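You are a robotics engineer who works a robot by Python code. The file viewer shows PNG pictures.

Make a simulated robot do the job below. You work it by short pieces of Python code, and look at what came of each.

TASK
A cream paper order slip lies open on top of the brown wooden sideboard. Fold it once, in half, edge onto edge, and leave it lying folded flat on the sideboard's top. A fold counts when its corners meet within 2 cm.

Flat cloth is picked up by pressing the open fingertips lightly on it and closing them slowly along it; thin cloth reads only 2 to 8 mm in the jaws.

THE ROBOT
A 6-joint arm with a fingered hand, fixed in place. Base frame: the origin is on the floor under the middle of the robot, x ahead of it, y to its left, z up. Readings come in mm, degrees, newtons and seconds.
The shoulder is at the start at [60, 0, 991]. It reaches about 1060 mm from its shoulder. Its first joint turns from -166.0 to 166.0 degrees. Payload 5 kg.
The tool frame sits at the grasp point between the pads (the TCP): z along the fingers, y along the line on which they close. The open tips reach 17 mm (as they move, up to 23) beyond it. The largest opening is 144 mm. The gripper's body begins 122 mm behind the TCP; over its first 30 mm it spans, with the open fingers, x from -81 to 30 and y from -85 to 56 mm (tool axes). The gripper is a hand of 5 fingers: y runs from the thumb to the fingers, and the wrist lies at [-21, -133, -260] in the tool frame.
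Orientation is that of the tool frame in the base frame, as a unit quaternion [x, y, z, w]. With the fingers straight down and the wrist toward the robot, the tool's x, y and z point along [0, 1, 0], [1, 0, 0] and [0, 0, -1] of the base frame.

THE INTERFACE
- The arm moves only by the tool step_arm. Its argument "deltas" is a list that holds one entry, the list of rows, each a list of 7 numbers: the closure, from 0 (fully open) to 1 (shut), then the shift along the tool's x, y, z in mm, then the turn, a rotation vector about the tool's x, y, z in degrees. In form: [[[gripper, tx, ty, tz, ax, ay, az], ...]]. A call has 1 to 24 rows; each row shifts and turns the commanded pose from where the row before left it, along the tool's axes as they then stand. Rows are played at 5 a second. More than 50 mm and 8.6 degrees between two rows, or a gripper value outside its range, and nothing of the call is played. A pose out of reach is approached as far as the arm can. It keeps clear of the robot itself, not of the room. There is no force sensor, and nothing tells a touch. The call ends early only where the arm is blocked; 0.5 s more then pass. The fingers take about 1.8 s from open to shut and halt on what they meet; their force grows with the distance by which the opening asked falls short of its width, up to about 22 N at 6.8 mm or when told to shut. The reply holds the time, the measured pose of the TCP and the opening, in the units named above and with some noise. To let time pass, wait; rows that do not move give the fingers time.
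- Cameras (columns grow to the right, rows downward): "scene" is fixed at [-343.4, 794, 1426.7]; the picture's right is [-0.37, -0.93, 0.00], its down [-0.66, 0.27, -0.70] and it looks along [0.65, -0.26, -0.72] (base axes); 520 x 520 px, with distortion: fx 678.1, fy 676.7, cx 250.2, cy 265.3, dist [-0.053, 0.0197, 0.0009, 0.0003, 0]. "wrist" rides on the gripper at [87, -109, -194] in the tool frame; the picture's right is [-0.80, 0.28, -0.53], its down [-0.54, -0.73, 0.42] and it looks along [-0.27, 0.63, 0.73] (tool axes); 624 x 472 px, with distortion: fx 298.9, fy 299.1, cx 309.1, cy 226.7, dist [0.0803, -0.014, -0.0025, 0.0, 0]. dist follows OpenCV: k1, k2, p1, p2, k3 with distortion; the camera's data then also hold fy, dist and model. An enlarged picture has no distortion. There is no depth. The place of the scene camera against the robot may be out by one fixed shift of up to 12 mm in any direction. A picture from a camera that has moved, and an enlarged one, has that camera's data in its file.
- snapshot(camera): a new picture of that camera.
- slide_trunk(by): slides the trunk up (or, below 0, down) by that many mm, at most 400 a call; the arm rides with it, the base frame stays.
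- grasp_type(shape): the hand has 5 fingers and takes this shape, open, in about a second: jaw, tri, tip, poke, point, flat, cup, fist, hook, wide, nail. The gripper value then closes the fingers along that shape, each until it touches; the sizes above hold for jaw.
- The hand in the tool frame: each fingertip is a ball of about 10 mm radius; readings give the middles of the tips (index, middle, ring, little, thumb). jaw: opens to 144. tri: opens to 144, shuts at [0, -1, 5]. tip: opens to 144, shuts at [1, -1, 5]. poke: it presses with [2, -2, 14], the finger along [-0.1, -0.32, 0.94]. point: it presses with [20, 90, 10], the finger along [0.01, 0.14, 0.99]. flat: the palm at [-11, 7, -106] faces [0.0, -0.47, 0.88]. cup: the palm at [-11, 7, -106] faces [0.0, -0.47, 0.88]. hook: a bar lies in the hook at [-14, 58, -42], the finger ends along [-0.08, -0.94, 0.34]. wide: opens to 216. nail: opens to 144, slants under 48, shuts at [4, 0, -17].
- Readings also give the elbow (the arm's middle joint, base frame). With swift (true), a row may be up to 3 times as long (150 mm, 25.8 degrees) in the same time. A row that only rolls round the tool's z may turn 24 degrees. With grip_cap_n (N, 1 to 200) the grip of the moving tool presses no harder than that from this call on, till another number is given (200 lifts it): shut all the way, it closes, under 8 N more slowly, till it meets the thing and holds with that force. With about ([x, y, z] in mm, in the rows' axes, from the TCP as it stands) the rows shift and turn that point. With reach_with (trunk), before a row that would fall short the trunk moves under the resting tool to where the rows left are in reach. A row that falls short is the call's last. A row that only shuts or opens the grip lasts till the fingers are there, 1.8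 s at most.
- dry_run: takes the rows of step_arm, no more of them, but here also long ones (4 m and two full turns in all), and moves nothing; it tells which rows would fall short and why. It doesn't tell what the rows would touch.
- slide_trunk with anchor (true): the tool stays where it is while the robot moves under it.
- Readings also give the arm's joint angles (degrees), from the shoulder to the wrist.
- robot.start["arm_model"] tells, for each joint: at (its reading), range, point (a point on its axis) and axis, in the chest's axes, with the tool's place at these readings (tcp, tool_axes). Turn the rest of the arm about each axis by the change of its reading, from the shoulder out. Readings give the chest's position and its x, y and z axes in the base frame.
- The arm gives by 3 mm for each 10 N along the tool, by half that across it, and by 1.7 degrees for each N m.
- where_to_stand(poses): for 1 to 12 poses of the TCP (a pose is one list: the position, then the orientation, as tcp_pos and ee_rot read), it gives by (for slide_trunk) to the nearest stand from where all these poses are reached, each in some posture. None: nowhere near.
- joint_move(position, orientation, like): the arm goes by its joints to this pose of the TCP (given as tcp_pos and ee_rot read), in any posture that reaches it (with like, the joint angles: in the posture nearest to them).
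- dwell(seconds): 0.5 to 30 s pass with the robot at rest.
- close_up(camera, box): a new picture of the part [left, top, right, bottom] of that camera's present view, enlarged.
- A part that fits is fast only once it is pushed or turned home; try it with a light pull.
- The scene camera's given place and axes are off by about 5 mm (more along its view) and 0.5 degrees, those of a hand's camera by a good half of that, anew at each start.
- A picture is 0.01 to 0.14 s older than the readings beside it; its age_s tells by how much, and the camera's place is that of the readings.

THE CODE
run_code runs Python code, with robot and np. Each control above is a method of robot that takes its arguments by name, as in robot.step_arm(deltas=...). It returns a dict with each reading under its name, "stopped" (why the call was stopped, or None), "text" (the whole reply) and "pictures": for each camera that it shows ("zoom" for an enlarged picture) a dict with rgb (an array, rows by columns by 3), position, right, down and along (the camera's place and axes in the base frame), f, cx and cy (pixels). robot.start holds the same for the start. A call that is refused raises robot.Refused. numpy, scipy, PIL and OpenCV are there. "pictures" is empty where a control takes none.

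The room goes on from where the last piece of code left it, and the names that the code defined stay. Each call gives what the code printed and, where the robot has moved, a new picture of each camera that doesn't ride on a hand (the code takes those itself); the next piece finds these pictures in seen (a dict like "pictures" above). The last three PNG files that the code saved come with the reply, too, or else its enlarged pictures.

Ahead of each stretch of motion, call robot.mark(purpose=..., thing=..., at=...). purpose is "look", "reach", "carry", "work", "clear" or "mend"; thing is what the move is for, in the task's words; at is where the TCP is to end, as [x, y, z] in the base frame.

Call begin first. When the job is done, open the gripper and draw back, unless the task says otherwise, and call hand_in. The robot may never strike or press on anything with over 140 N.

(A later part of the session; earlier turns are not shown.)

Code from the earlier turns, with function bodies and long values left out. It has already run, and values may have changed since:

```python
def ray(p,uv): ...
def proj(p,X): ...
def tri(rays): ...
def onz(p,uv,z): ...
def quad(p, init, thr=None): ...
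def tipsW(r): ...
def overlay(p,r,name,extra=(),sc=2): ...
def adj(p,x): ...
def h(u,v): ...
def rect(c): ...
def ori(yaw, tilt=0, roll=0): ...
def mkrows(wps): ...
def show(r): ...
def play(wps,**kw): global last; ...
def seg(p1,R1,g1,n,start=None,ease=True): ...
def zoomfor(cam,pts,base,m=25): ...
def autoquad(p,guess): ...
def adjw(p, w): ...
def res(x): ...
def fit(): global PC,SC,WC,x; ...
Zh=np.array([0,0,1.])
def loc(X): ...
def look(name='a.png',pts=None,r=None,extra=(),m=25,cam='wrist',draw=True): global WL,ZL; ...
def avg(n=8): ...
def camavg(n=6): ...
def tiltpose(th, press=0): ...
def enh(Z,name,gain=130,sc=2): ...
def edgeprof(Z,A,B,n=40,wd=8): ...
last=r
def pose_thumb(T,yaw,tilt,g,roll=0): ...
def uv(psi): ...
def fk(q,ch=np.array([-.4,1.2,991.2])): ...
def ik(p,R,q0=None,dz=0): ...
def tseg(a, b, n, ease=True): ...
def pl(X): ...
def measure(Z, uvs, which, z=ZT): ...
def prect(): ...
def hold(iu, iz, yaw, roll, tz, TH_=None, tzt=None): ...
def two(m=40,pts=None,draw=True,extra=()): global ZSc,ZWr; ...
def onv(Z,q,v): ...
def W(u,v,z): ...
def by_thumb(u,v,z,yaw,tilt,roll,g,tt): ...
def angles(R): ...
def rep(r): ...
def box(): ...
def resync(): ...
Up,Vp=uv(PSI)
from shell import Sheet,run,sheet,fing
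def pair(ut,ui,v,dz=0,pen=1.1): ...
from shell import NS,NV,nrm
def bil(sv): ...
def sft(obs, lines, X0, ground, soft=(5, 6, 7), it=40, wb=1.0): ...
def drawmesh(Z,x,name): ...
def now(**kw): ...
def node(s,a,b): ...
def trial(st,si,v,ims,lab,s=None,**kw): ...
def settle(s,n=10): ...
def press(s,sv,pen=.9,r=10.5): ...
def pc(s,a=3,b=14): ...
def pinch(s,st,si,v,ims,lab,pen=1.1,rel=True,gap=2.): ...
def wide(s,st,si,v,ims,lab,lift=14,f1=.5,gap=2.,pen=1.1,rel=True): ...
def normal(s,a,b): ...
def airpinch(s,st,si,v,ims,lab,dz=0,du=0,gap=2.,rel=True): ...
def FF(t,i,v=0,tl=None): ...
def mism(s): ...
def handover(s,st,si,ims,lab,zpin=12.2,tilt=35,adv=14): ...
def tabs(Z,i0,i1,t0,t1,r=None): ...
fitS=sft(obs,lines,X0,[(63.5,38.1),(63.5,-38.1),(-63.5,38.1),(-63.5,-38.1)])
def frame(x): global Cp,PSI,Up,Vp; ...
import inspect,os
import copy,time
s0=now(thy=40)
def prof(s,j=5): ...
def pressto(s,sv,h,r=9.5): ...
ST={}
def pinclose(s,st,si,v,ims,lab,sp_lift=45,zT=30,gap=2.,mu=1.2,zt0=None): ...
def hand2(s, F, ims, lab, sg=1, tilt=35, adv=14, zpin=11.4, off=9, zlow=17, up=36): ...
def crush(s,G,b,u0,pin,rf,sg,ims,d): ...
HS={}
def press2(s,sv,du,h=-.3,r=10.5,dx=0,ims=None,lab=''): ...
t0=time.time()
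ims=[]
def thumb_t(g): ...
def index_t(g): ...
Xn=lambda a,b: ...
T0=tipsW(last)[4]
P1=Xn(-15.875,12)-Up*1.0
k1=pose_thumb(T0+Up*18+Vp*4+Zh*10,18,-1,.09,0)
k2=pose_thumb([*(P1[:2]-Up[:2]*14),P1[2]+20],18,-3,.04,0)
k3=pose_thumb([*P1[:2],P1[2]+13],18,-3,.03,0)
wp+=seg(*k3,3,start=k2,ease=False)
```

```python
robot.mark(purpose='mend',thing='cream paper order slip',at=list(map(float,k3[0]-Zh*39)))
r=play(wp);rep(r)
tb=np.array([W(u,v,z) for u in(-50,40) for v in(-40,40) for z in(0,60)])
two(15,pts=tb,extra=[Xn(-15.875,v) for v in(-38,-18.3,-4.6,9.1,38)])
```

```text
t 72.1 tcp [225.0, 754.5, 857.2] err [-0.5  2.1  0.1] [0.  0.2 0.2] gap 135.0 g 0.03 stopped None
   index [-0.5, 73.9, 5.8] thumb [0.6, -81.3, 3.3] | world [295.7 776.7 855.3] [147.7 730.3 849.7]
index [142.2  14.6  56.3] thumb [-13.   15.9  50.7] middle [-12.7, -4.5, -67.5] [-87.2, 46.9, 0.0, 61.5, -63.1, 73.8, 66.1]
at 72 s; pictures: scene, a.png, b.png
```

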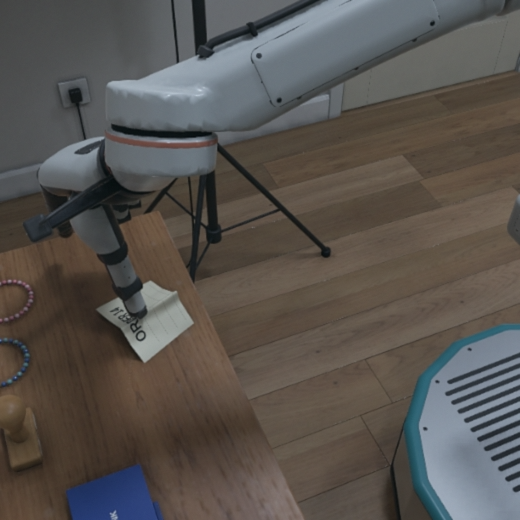

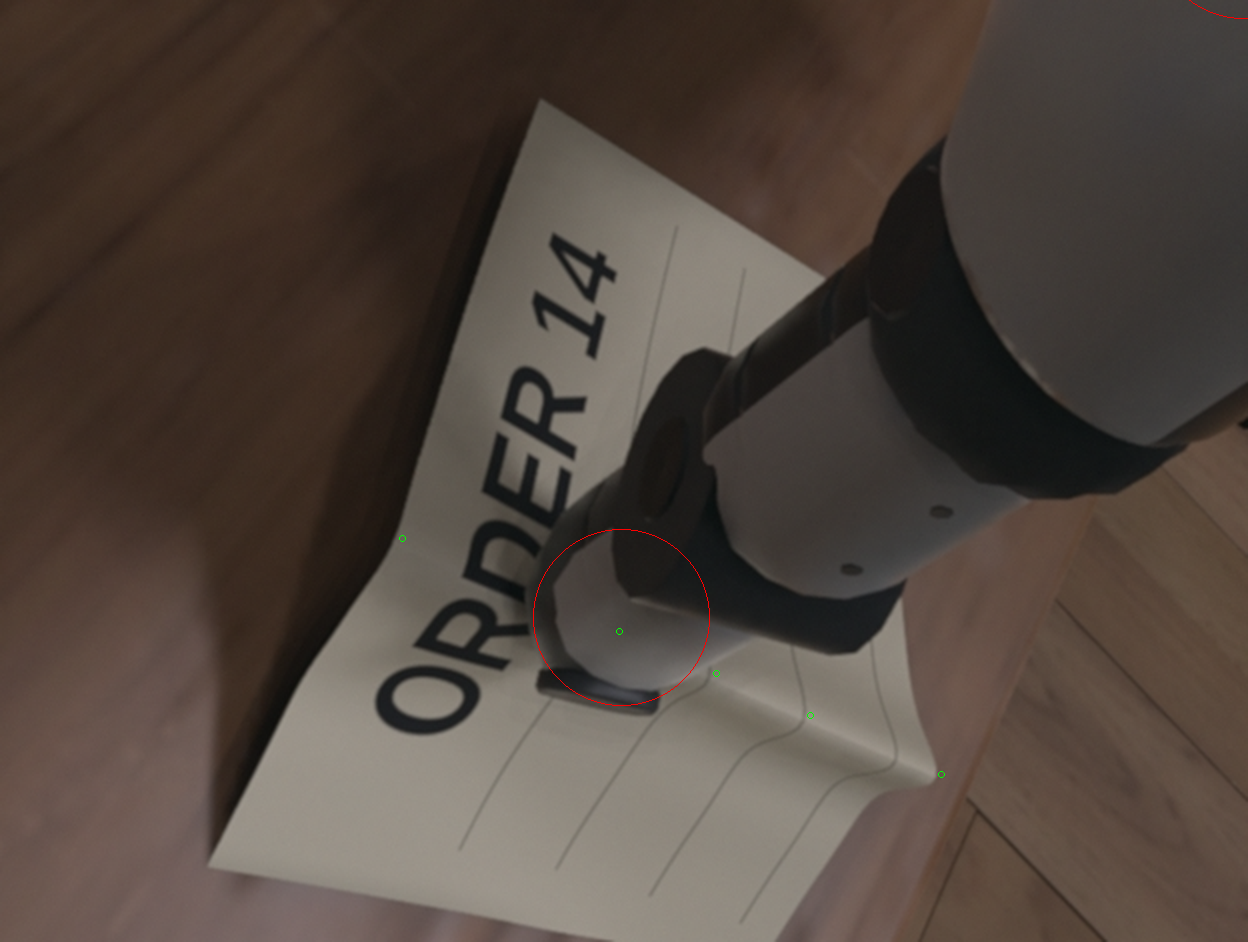

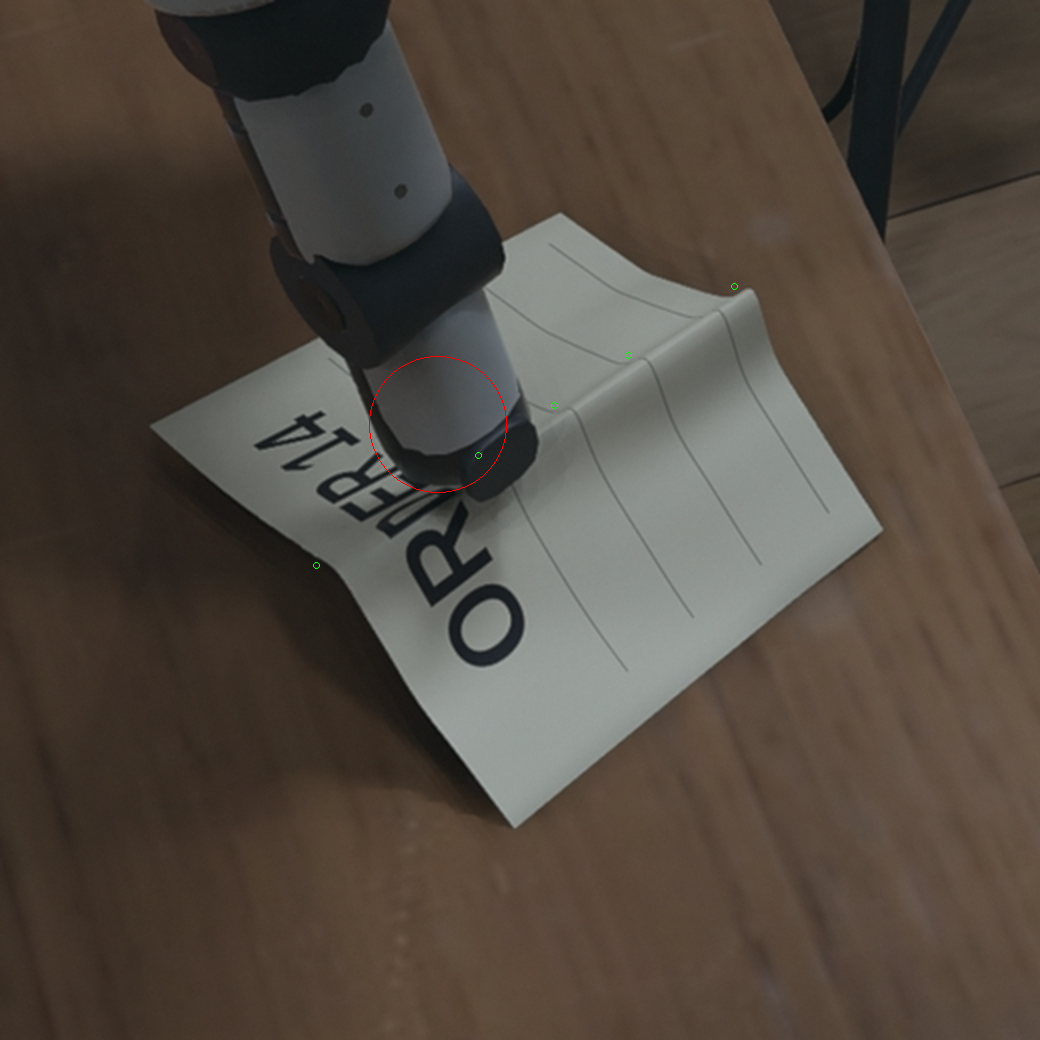

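```python
k4=(k3[0]-Zh*27-Vp*1.5,k3[1],.03)
r=play(seg(*k4,7));rep(r)
tb=np.array([W(u,v,z) for u in(-65,70) for v in(-40,40) for z in(0,20)])
two(10,pts=tb)
```

```text
t 73.9 tcp [227.6, 752.9, 830.5] err [1.6 1.9 0.4] [-0.   0.1  0.2] gap 135.0 g 0.03 stopped None
   index [-0.5, 73.9, 5.8] thumb [0.6, -81.3, 3.3] | world [298.3 775.1 828.6] [150.3 728.7 822.9]
index [144.1  12.3  29.6] thumb [-11.   13.5  23.9] middle [-12.7, -4.5, -67.5] [-87.2, 47.9, 0.0, 63.5, -63.3, 71.0, 69.4]
at 74 s; pictures: scene, a.png, b.png
```

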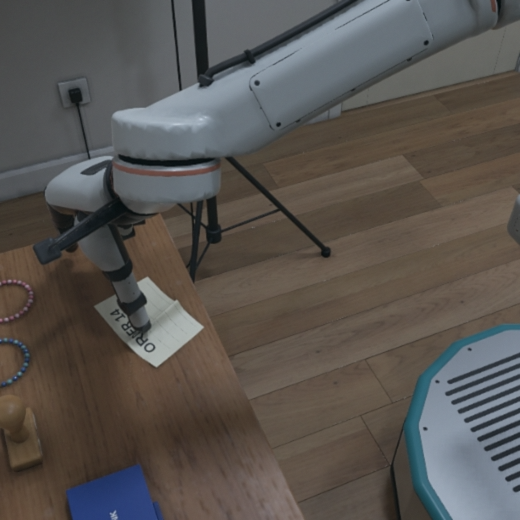

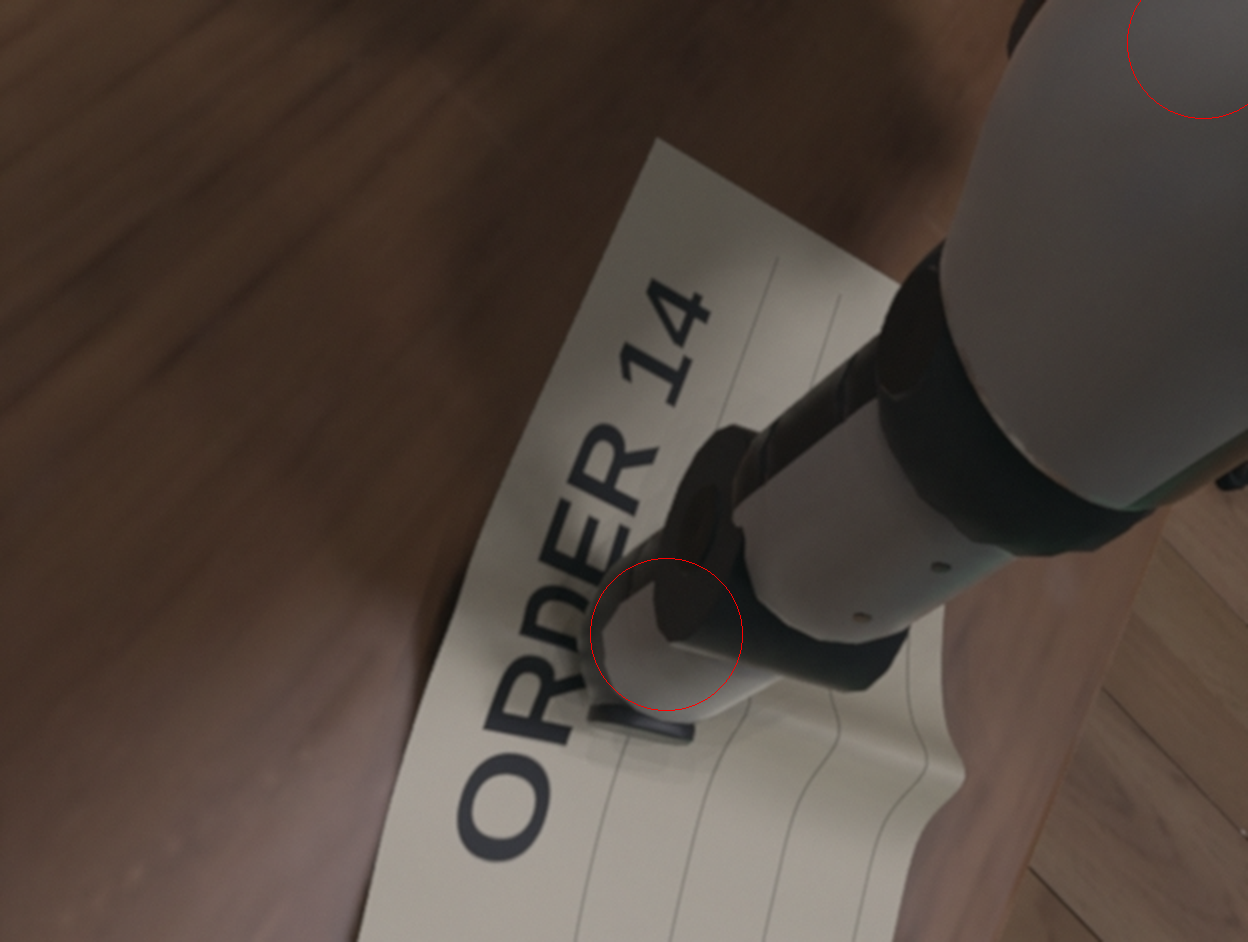

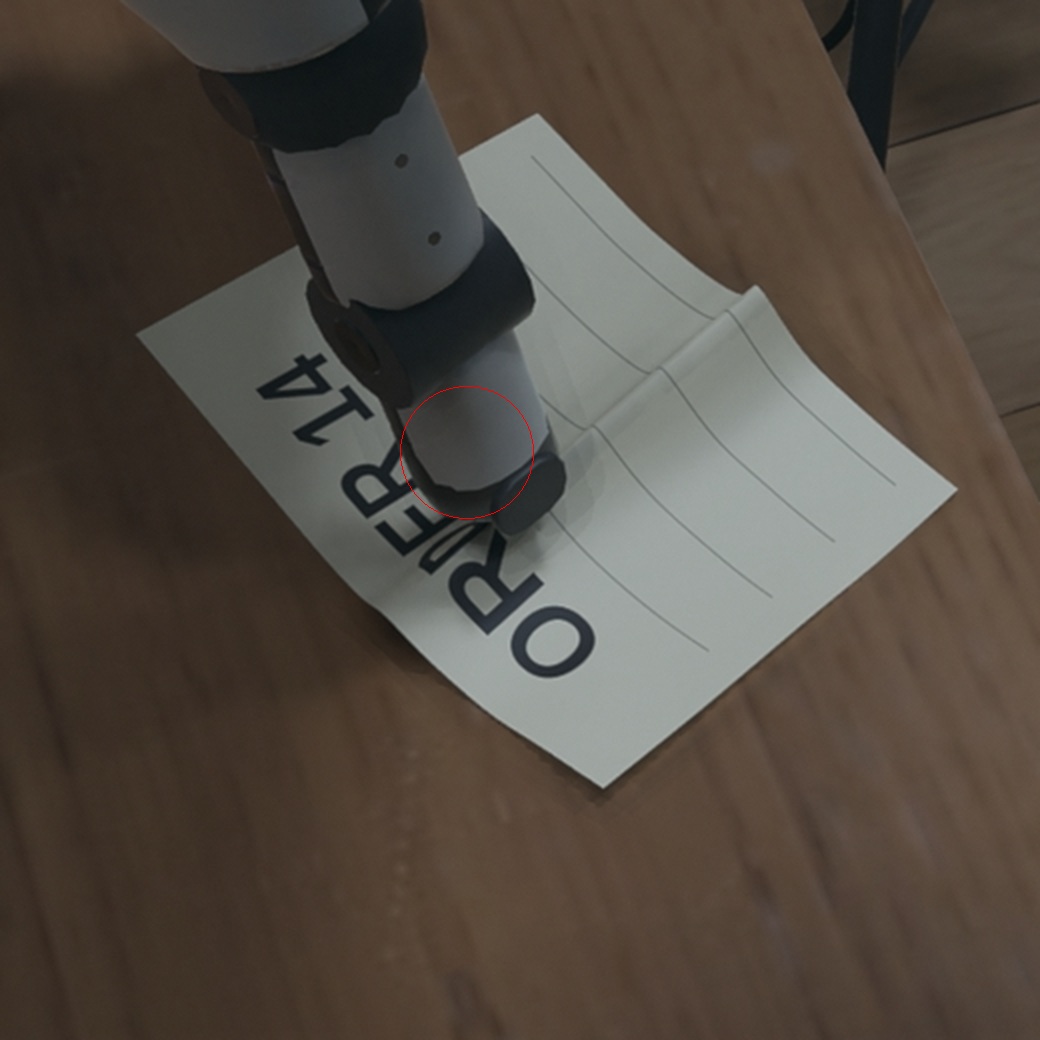

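```python
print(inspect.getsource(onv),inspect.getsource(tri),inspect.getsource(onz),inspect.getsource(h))
for a,b in [((964,775),(757,287)),((927,760),(731,309)),((838,735),(664,367))]:
    X=tri([(ZWr,h(*a)),(ZSc,h(*b))]) if False else None
def tri2(a,b):
    o1,d1=ray(ZWr,h(*a));o2,d2=ray(ZSc,h(*b));t=np.linalg.lstsq(np.c_[d1,-d2],o2-o1,rcond=None)[0];A=o1+t[0]*d1;B=o2+t[1]*d2;return pl(A),round(float(np.linalg.norm(A-B)),1)
for a,b in [((964,775),(757,287)),((927,760),(731,309)),((838,735),(664,367)),((657,138),(137,334))]:print(tri2(a,b))
```

```text
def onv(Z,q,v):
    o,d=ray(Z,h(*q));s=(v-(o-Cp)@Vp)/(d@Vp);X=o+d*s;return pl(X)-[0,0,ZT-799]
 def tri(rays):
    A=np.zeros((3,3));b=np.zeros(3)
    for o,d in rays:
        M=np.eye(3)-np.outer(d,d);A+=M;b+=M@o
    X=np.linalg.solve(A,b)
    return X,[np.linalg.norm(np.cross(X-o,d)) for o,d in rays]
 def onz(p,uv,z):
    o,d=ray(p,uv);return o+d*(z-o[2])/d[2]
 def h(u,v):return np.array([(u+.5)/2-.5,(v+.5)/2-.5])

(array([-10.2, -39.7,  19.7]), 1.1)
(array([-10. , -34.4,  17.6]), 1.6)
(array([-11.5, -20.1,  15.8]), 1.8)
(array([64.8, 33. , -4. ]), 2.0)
at 74 s; pictures: none, as the robot has not moved
```

```python
k5=(k4[0]-Zh*13.8-Up*.5,k4[1],.03)
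r=play(seg(*k5,6));rep(r)
two(10,pts=tb)
```

```text
t 75.5 tcp [226.3, 752.3, 819.1] err [0.8 1.5 2.8] [0.3 0.2 0.2] gap 134.3 g 0.03 stopped None
   index [-0.5, 73.9, 5.8] thumb [0.6, -81.3, 3.3] | world [297.  774.5 816.7] [148.9 728.1 812. ]
index [142.7  12.1  17.7] thumb [-12.4  13.4  13. ] middle [-12.7, -4.5, -67.5] [-87.1, 48.7, 0.0, 63.9, -63.1, 69.9, 70.6]
at 75 s; pictures: scene, a.png, b.png
```

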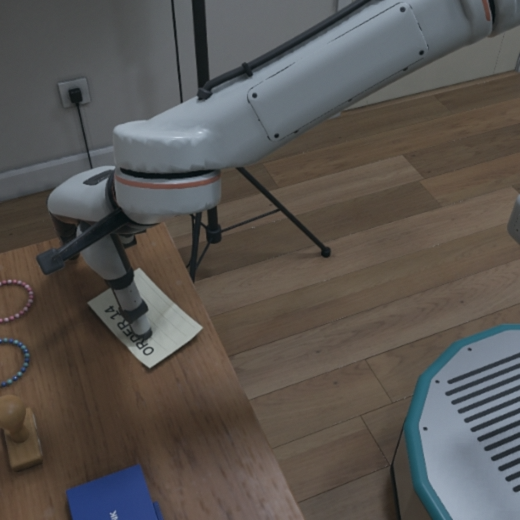

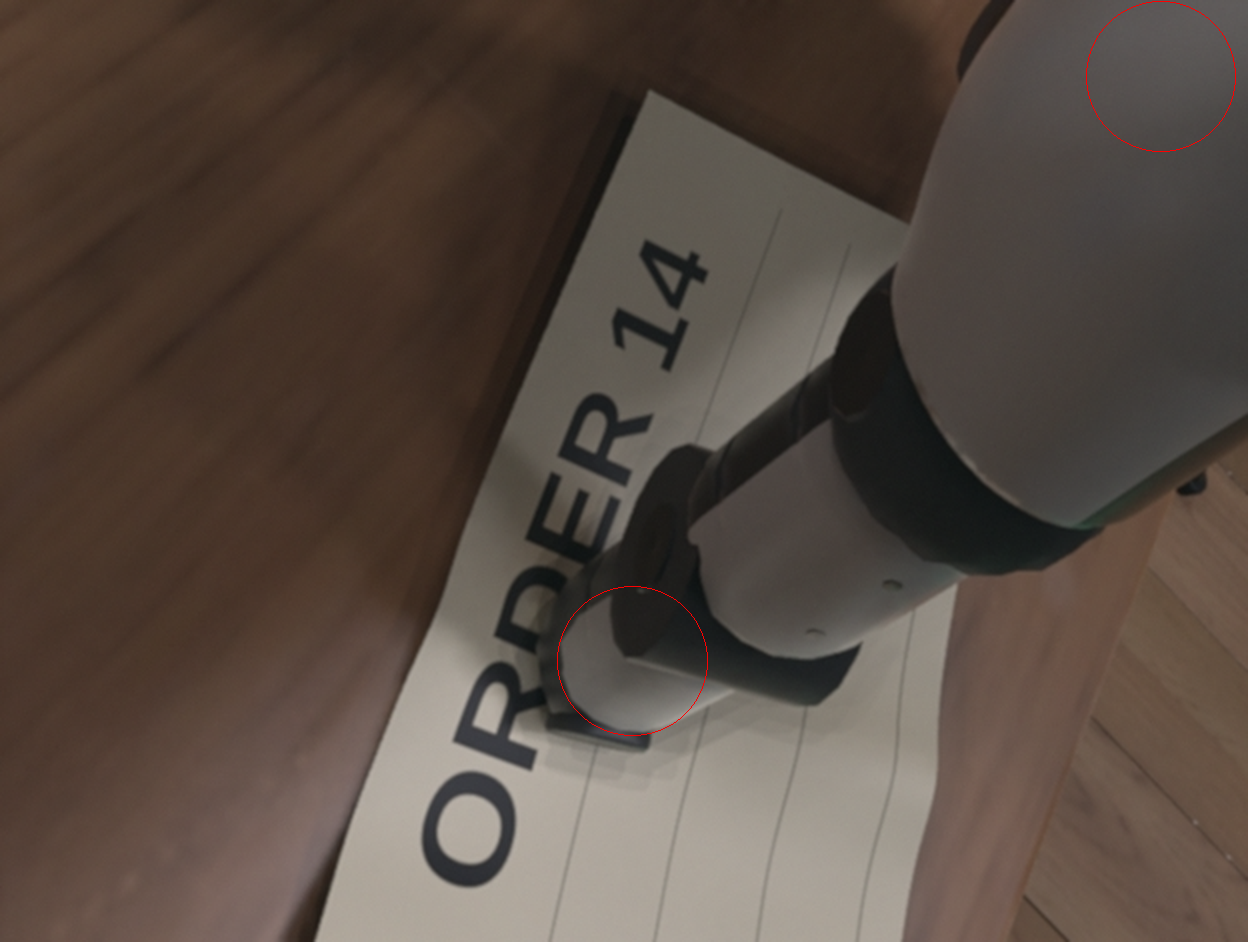

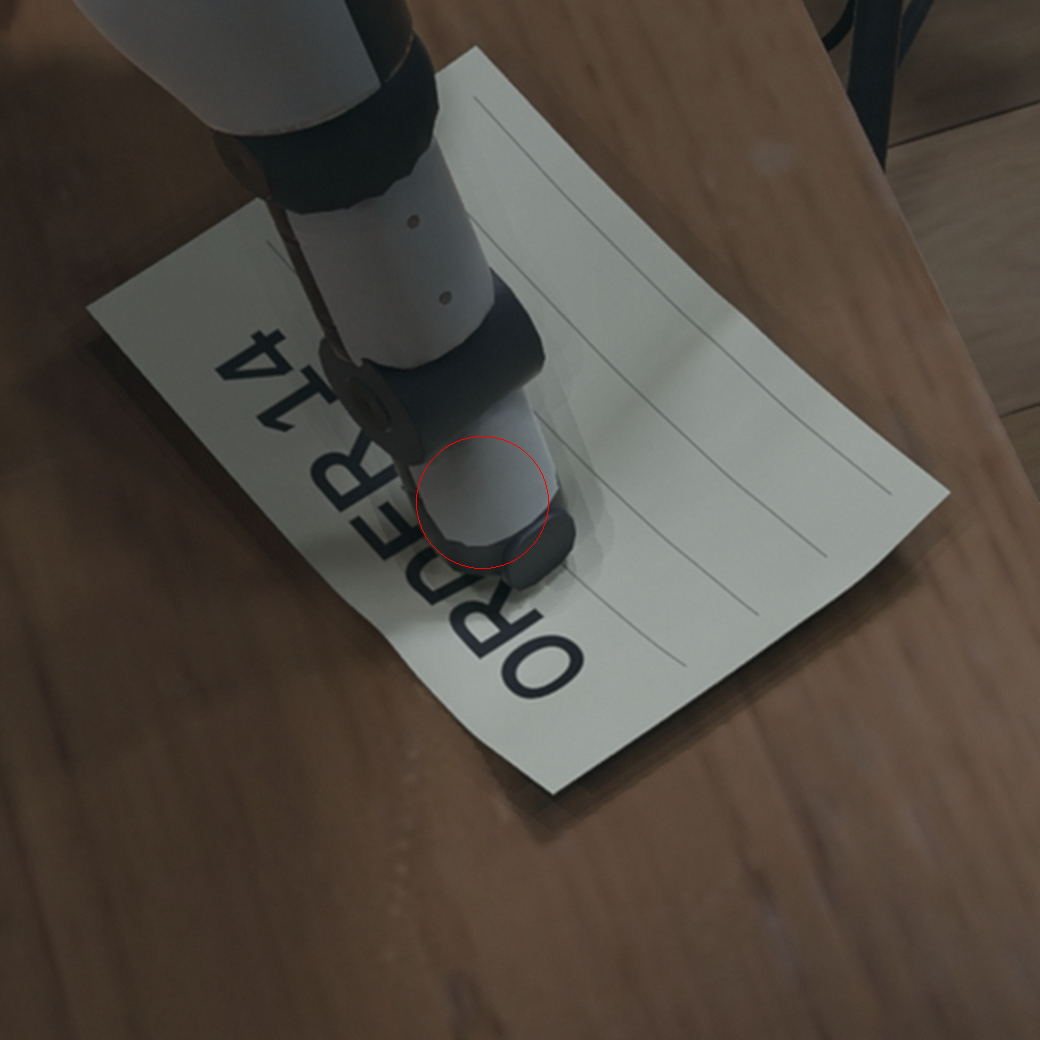

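```python
k6=(k5[0]+Zh*30-Up*3-Vp*4,k5[1],.03)
w=seg(k5[0]+Zh*10,k5[1],.03,2,ease=False);w+=seg(*k6,3,start=w[-1])
r=play(w);rep(r)
two(10,pts=tb)
```

```text
t 76.9 tcp [223.4, 749.0, 846.5] err [-0.5  2.9  0.2] [-0.1  0.1  0.3] gap 133.2 g 0.03 stopped None
   index [-0.5, 73.9, 5.8] thumb [0.6, -81.3, 3.3] | world [294.1 771.1 844.6] [146.1 724.9 838.9]
index [138.9   9.8  45.6] thumb [-16.2  11.2  39.9] middle [-12.7, -4.5, -67.5] [-87.4, 46.1, 0.0, 64.4, -63.3, 72.0, 68.5]
at 77 s; pictures: scene, a.png, b.png
```

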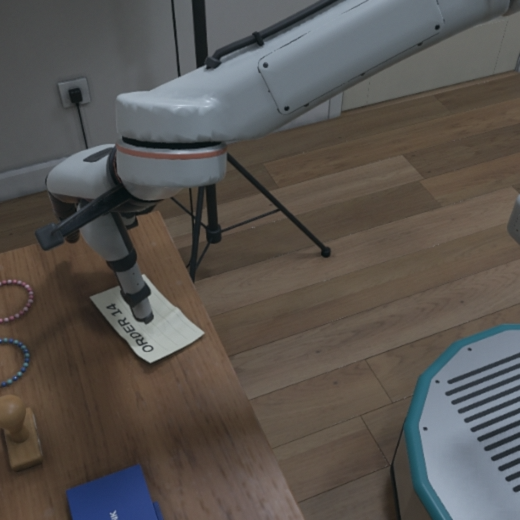

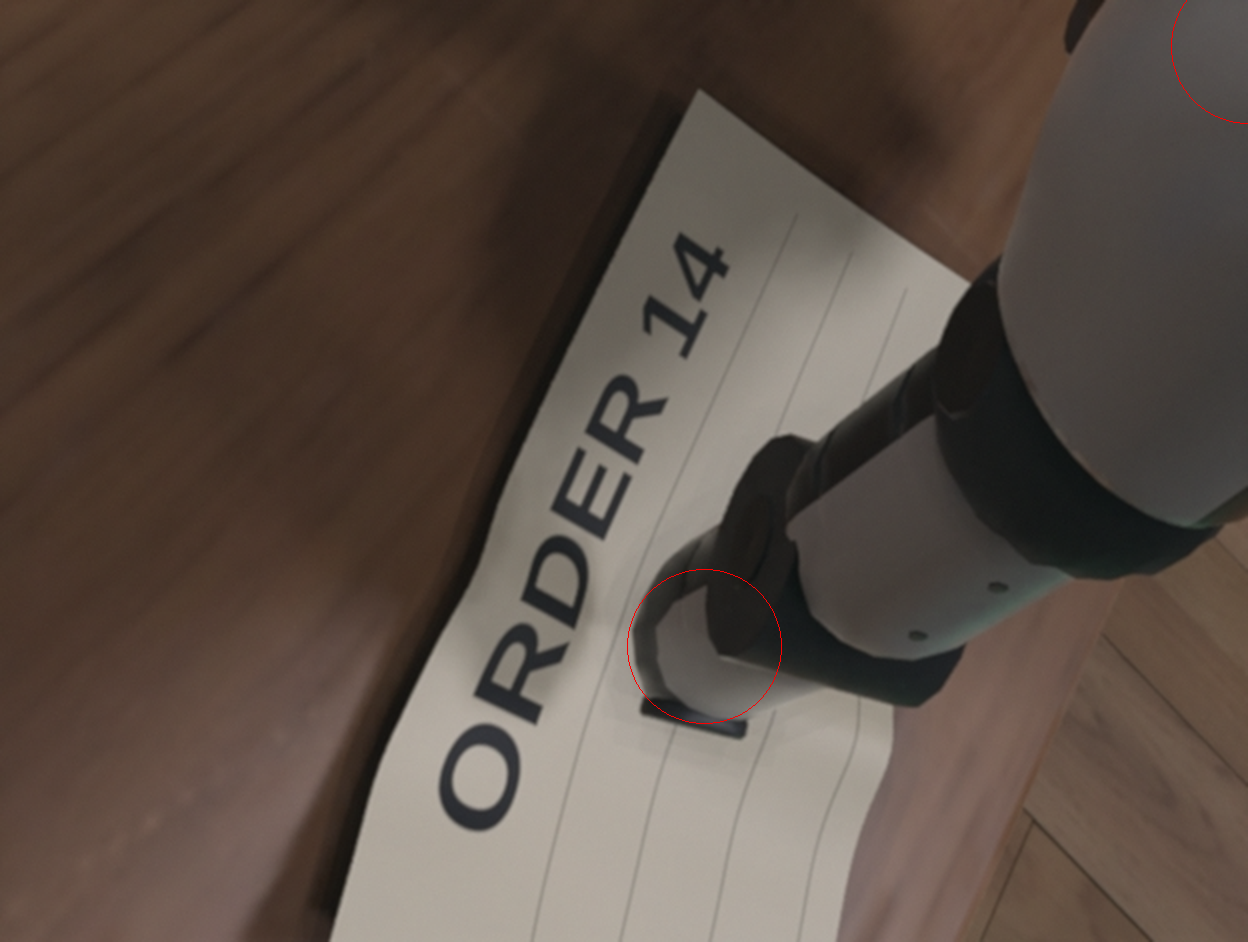

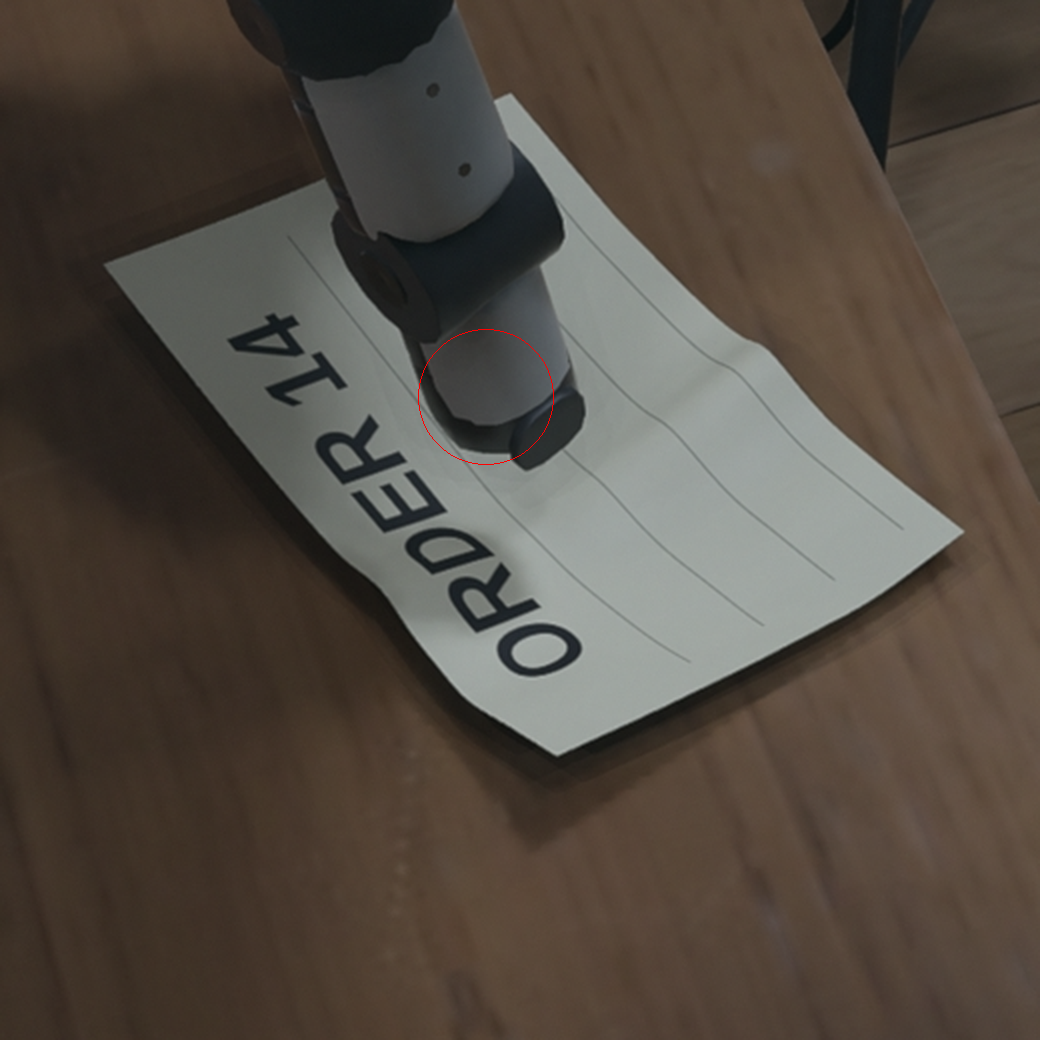

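```python
tb=np.array([W(u,v,z) for u in(-70,72) for v in(-45,42) for z in(0,20)])
ZWr=look('a.png',pts=tb,m=40,draw=False);ZSc=look('b.png',cam='scene',pts=tb,m=4,draw=False)
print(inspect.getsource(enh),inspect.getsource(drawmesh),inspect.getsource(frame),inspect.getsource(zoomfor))
enh(ZWr,'a.png',1.6);enh(ZSc,'b.png',1.6)
```

```text
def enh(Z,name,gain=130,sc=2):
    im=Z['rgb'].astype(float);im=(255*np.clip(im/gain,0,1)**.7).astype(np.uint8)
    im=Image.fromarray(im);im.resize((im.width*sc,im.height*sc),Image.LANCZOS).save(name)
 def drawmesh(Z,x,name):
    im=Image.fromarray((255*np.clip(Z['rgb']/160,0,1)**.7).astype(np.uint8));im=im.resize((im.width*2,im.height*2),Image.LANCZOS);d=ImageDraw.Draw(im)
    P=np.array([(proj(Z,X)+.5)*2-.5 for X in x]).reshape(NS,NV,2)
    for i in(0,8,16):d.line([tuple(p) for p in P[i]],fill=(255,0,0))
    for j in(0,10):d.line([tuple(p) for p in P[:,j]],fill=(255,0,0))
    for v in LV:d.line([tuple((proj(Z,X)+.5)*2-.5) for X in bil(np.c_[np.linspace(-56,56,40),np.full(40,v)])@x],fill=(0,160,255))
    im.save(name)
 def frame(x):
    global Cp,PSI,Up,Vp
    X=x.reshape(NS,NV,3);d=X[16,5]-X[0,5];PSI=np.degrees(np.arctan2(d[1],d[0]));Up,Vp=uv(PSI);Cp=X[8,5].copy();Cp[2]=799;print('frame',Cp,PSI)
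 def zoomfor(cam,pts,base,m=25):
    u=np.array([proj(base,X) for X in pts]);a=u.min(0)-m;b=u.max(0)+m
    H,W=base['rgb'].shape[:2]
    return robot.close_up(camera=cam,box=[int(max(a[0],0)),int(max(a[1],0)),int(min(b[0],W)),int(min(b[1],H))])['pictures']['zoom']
at 77 s; pictures: a.png, b.png
```

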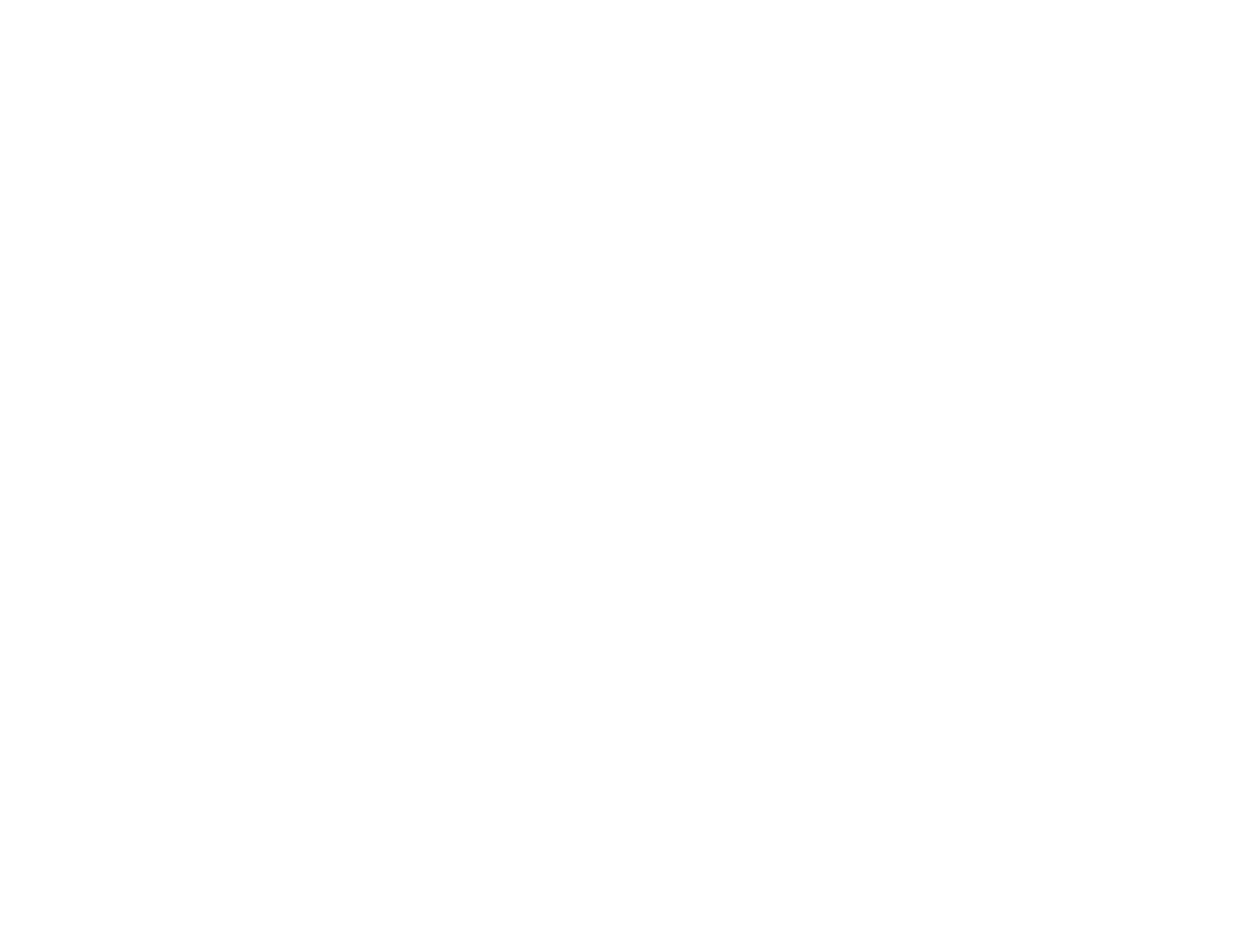

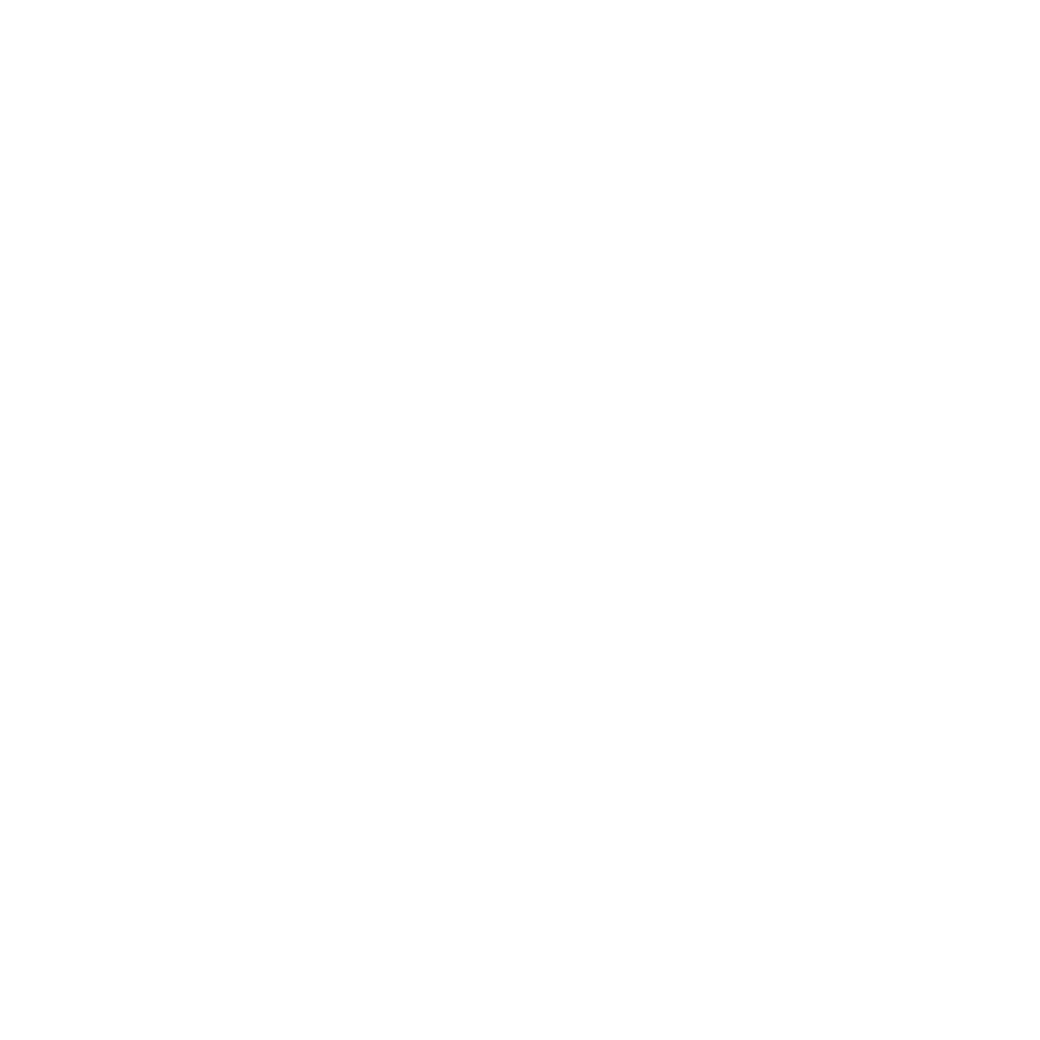

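```python
enh(ZWr,'a.png',200);enh(ZSc,'b.png',190)
```

```text
at 77 s; pictures: a.png, b.png
```

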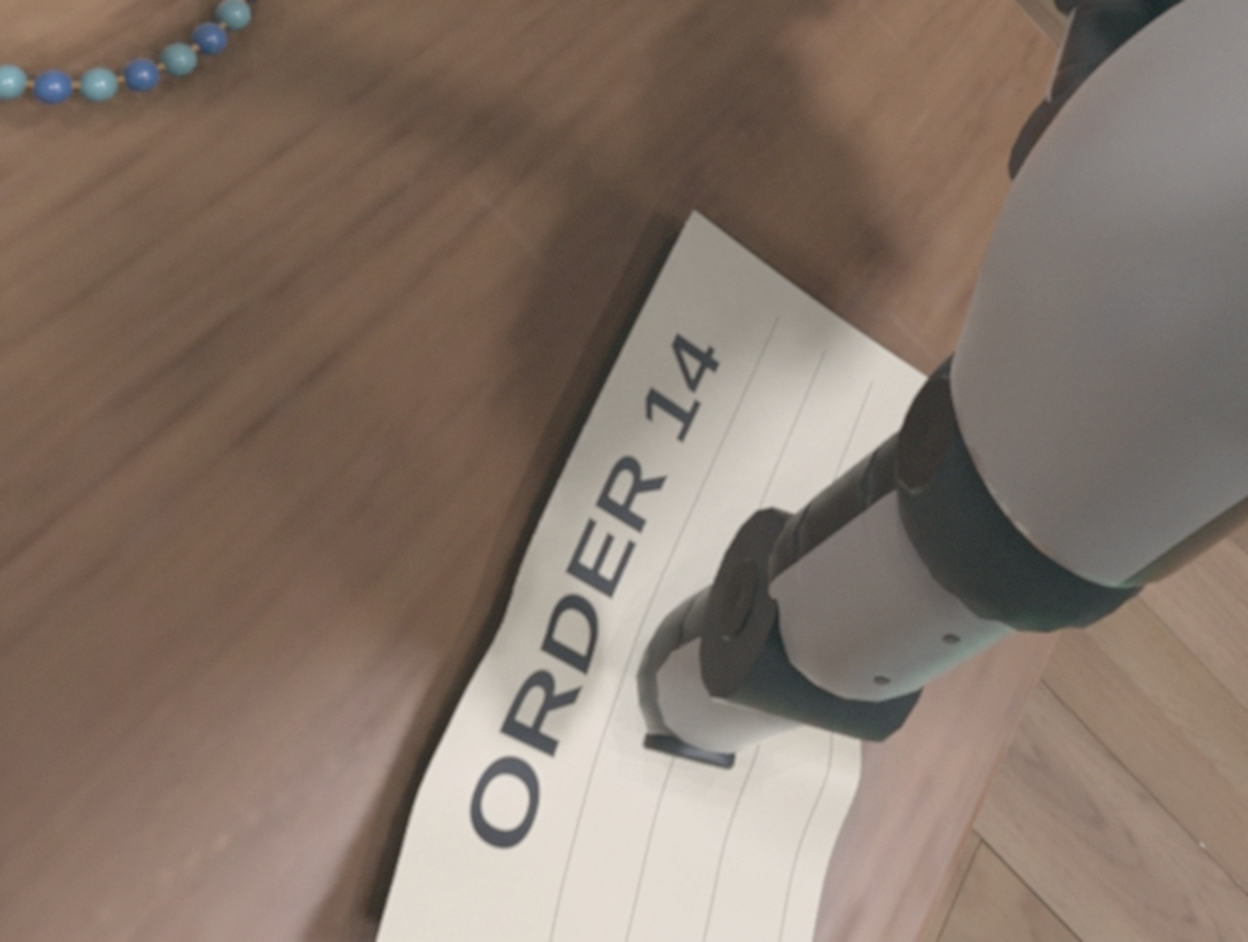

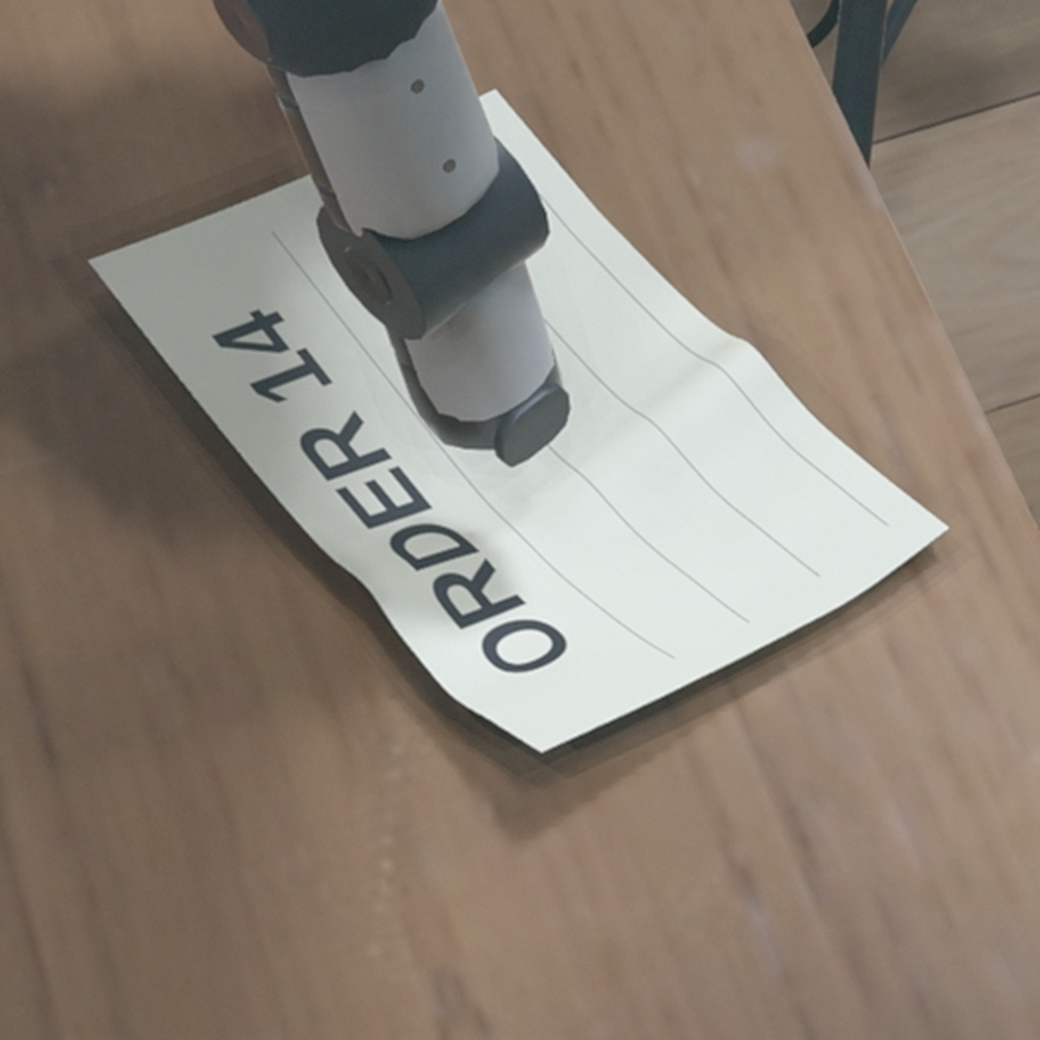

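```python
ZSc['w']=.7
obs=[(ZSc,(89,261),(63.5,38.1)),(ZSc,(496,90),(63.5,-38.1)),(ZSc,(948,527),(-63.5,-38.1)),(ZSc,(541,752),(-63.5,38.1)),(ZWr,(694,210),(63.5,38.1)),
 (ZSc,(273,232),(56,9.1)),(ZSc,(675,658),(-56,9.1)),(ZSc,(748,622),(-56,-4.6)),(ZSc,(819,576),(-56,-18.3)),(ZSc,(887,524),(-56,-32)),
 (ZWr,(778,318),(56,9.1)),(ZWr,(825,350),(56,-4.6)),(ZWr,(872,382),(56,-18.3)),(ZSc,(747,341),(-15.9,-38.1)),(ZWr,(860,775),(-15.9,-38.1))]
L=[(ZSc,q,38.1) for q in[(200,408),(328,556),(363,582),(385,617),(448,692),(480,714)]]+[(ZWr,q,38.1) for q in[(610,385),(530,540),(505,615),(480,665),(425,770),(400,850),(378,938)]]
L+=[(ZSc,q,-38.1) for q in[(550,155),(610,226),(670,285),(720,329),(780,380),(825,427),(880,472)]]+[(ZWr,q,-38.1) for q in[(840,830),(825,875),(814,938)]]
L+=[(ZSc,q,-32) for q in[(600,260),(680,340),(720,367),(760,412),(810,463)]]+[(ZWr,q,-32) for q in[(831,755),(818,800),(795,865),(781,938)]]
L+=[(ZSc,q,-18.3) for q in[(600,377),(648,415),(700,474),(760,528)]]+[(ZWr,q,-18.3) for q in[(825,485),(750,765),(725,845),(705,938)]]
L+=[(ZSc,q,-4.6) for q in[(585,478),(630,526),(690,578)]]+[(ZWr,q,-4.6) for q in[(790,435),(765,495),(665,790),(645,860),(626,938)]]
L+=[(ZSc,q,9.1) for q in[(350,330),(480,487),(530,543),(600,602)]]+[(ZWr,q,9.1) for q in[(720,450),(660,590),(600,735),(570,840),(551,938)]]
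sh=Sheet();X0=np.array([W(a+2,b,3) for a,b in sh.m])
f1=sft(obs,L,X0,[],soft=(3,5,6,7),wb=.5)
def showfit(f):
    Q=np.array([pl(X) for X in f.x]).reshape(NS,NV,3)
    print('z');print(Q[:,[0,2,5,8,10],2].T.round(0));print('corners',Q[0,0],Q[0,-1],Q[-1,0],Q[-1,-1],'mid',Q[0,5],Q[8,5],Q[-1,5])
showfit(f1);drawmesh(ZWr,f1.x,'a.png');drawmesh(ZSc,f1.x,'b.png')
```

```text
rms 0.71
z
[[ 4.  3.  3.  2.  2.  5.  8.  4.  5.  4.  4.  3.  1.  3.  7.  7.  4.]
 [ 3.  2.  1.  1.  1.  2.  7.  3.  4.  3.  3.  2.  0.  2.  4.  5.  5.]
 [ 6.  3.  1.  1.  1.  1.  4.  3.  1.  1.  2.  2.  4.  5.  6.  7.  8.]
 [11.  8.  5.  4.  3.  2.  2.  3.  4.  6.  7.  8.  9. 10. 11. 11. 12.]
 [15. 10.  9.  7.  7.  8. 10. 10.  8. 11. 12. 12. 13. 14. 15. 16. 16.]]
corners [-57.4 -42.3   3.6] [-59.9  32.3  14.9] [ 63.6 -40.5   4.4] [65.1 35.  16.4] mid [-59.4  -4.5   5.6] [ 2.4 -1.   1.4] [65.3 -2.1  8.4]
at 77 s; pictures: a.png, b.png
```

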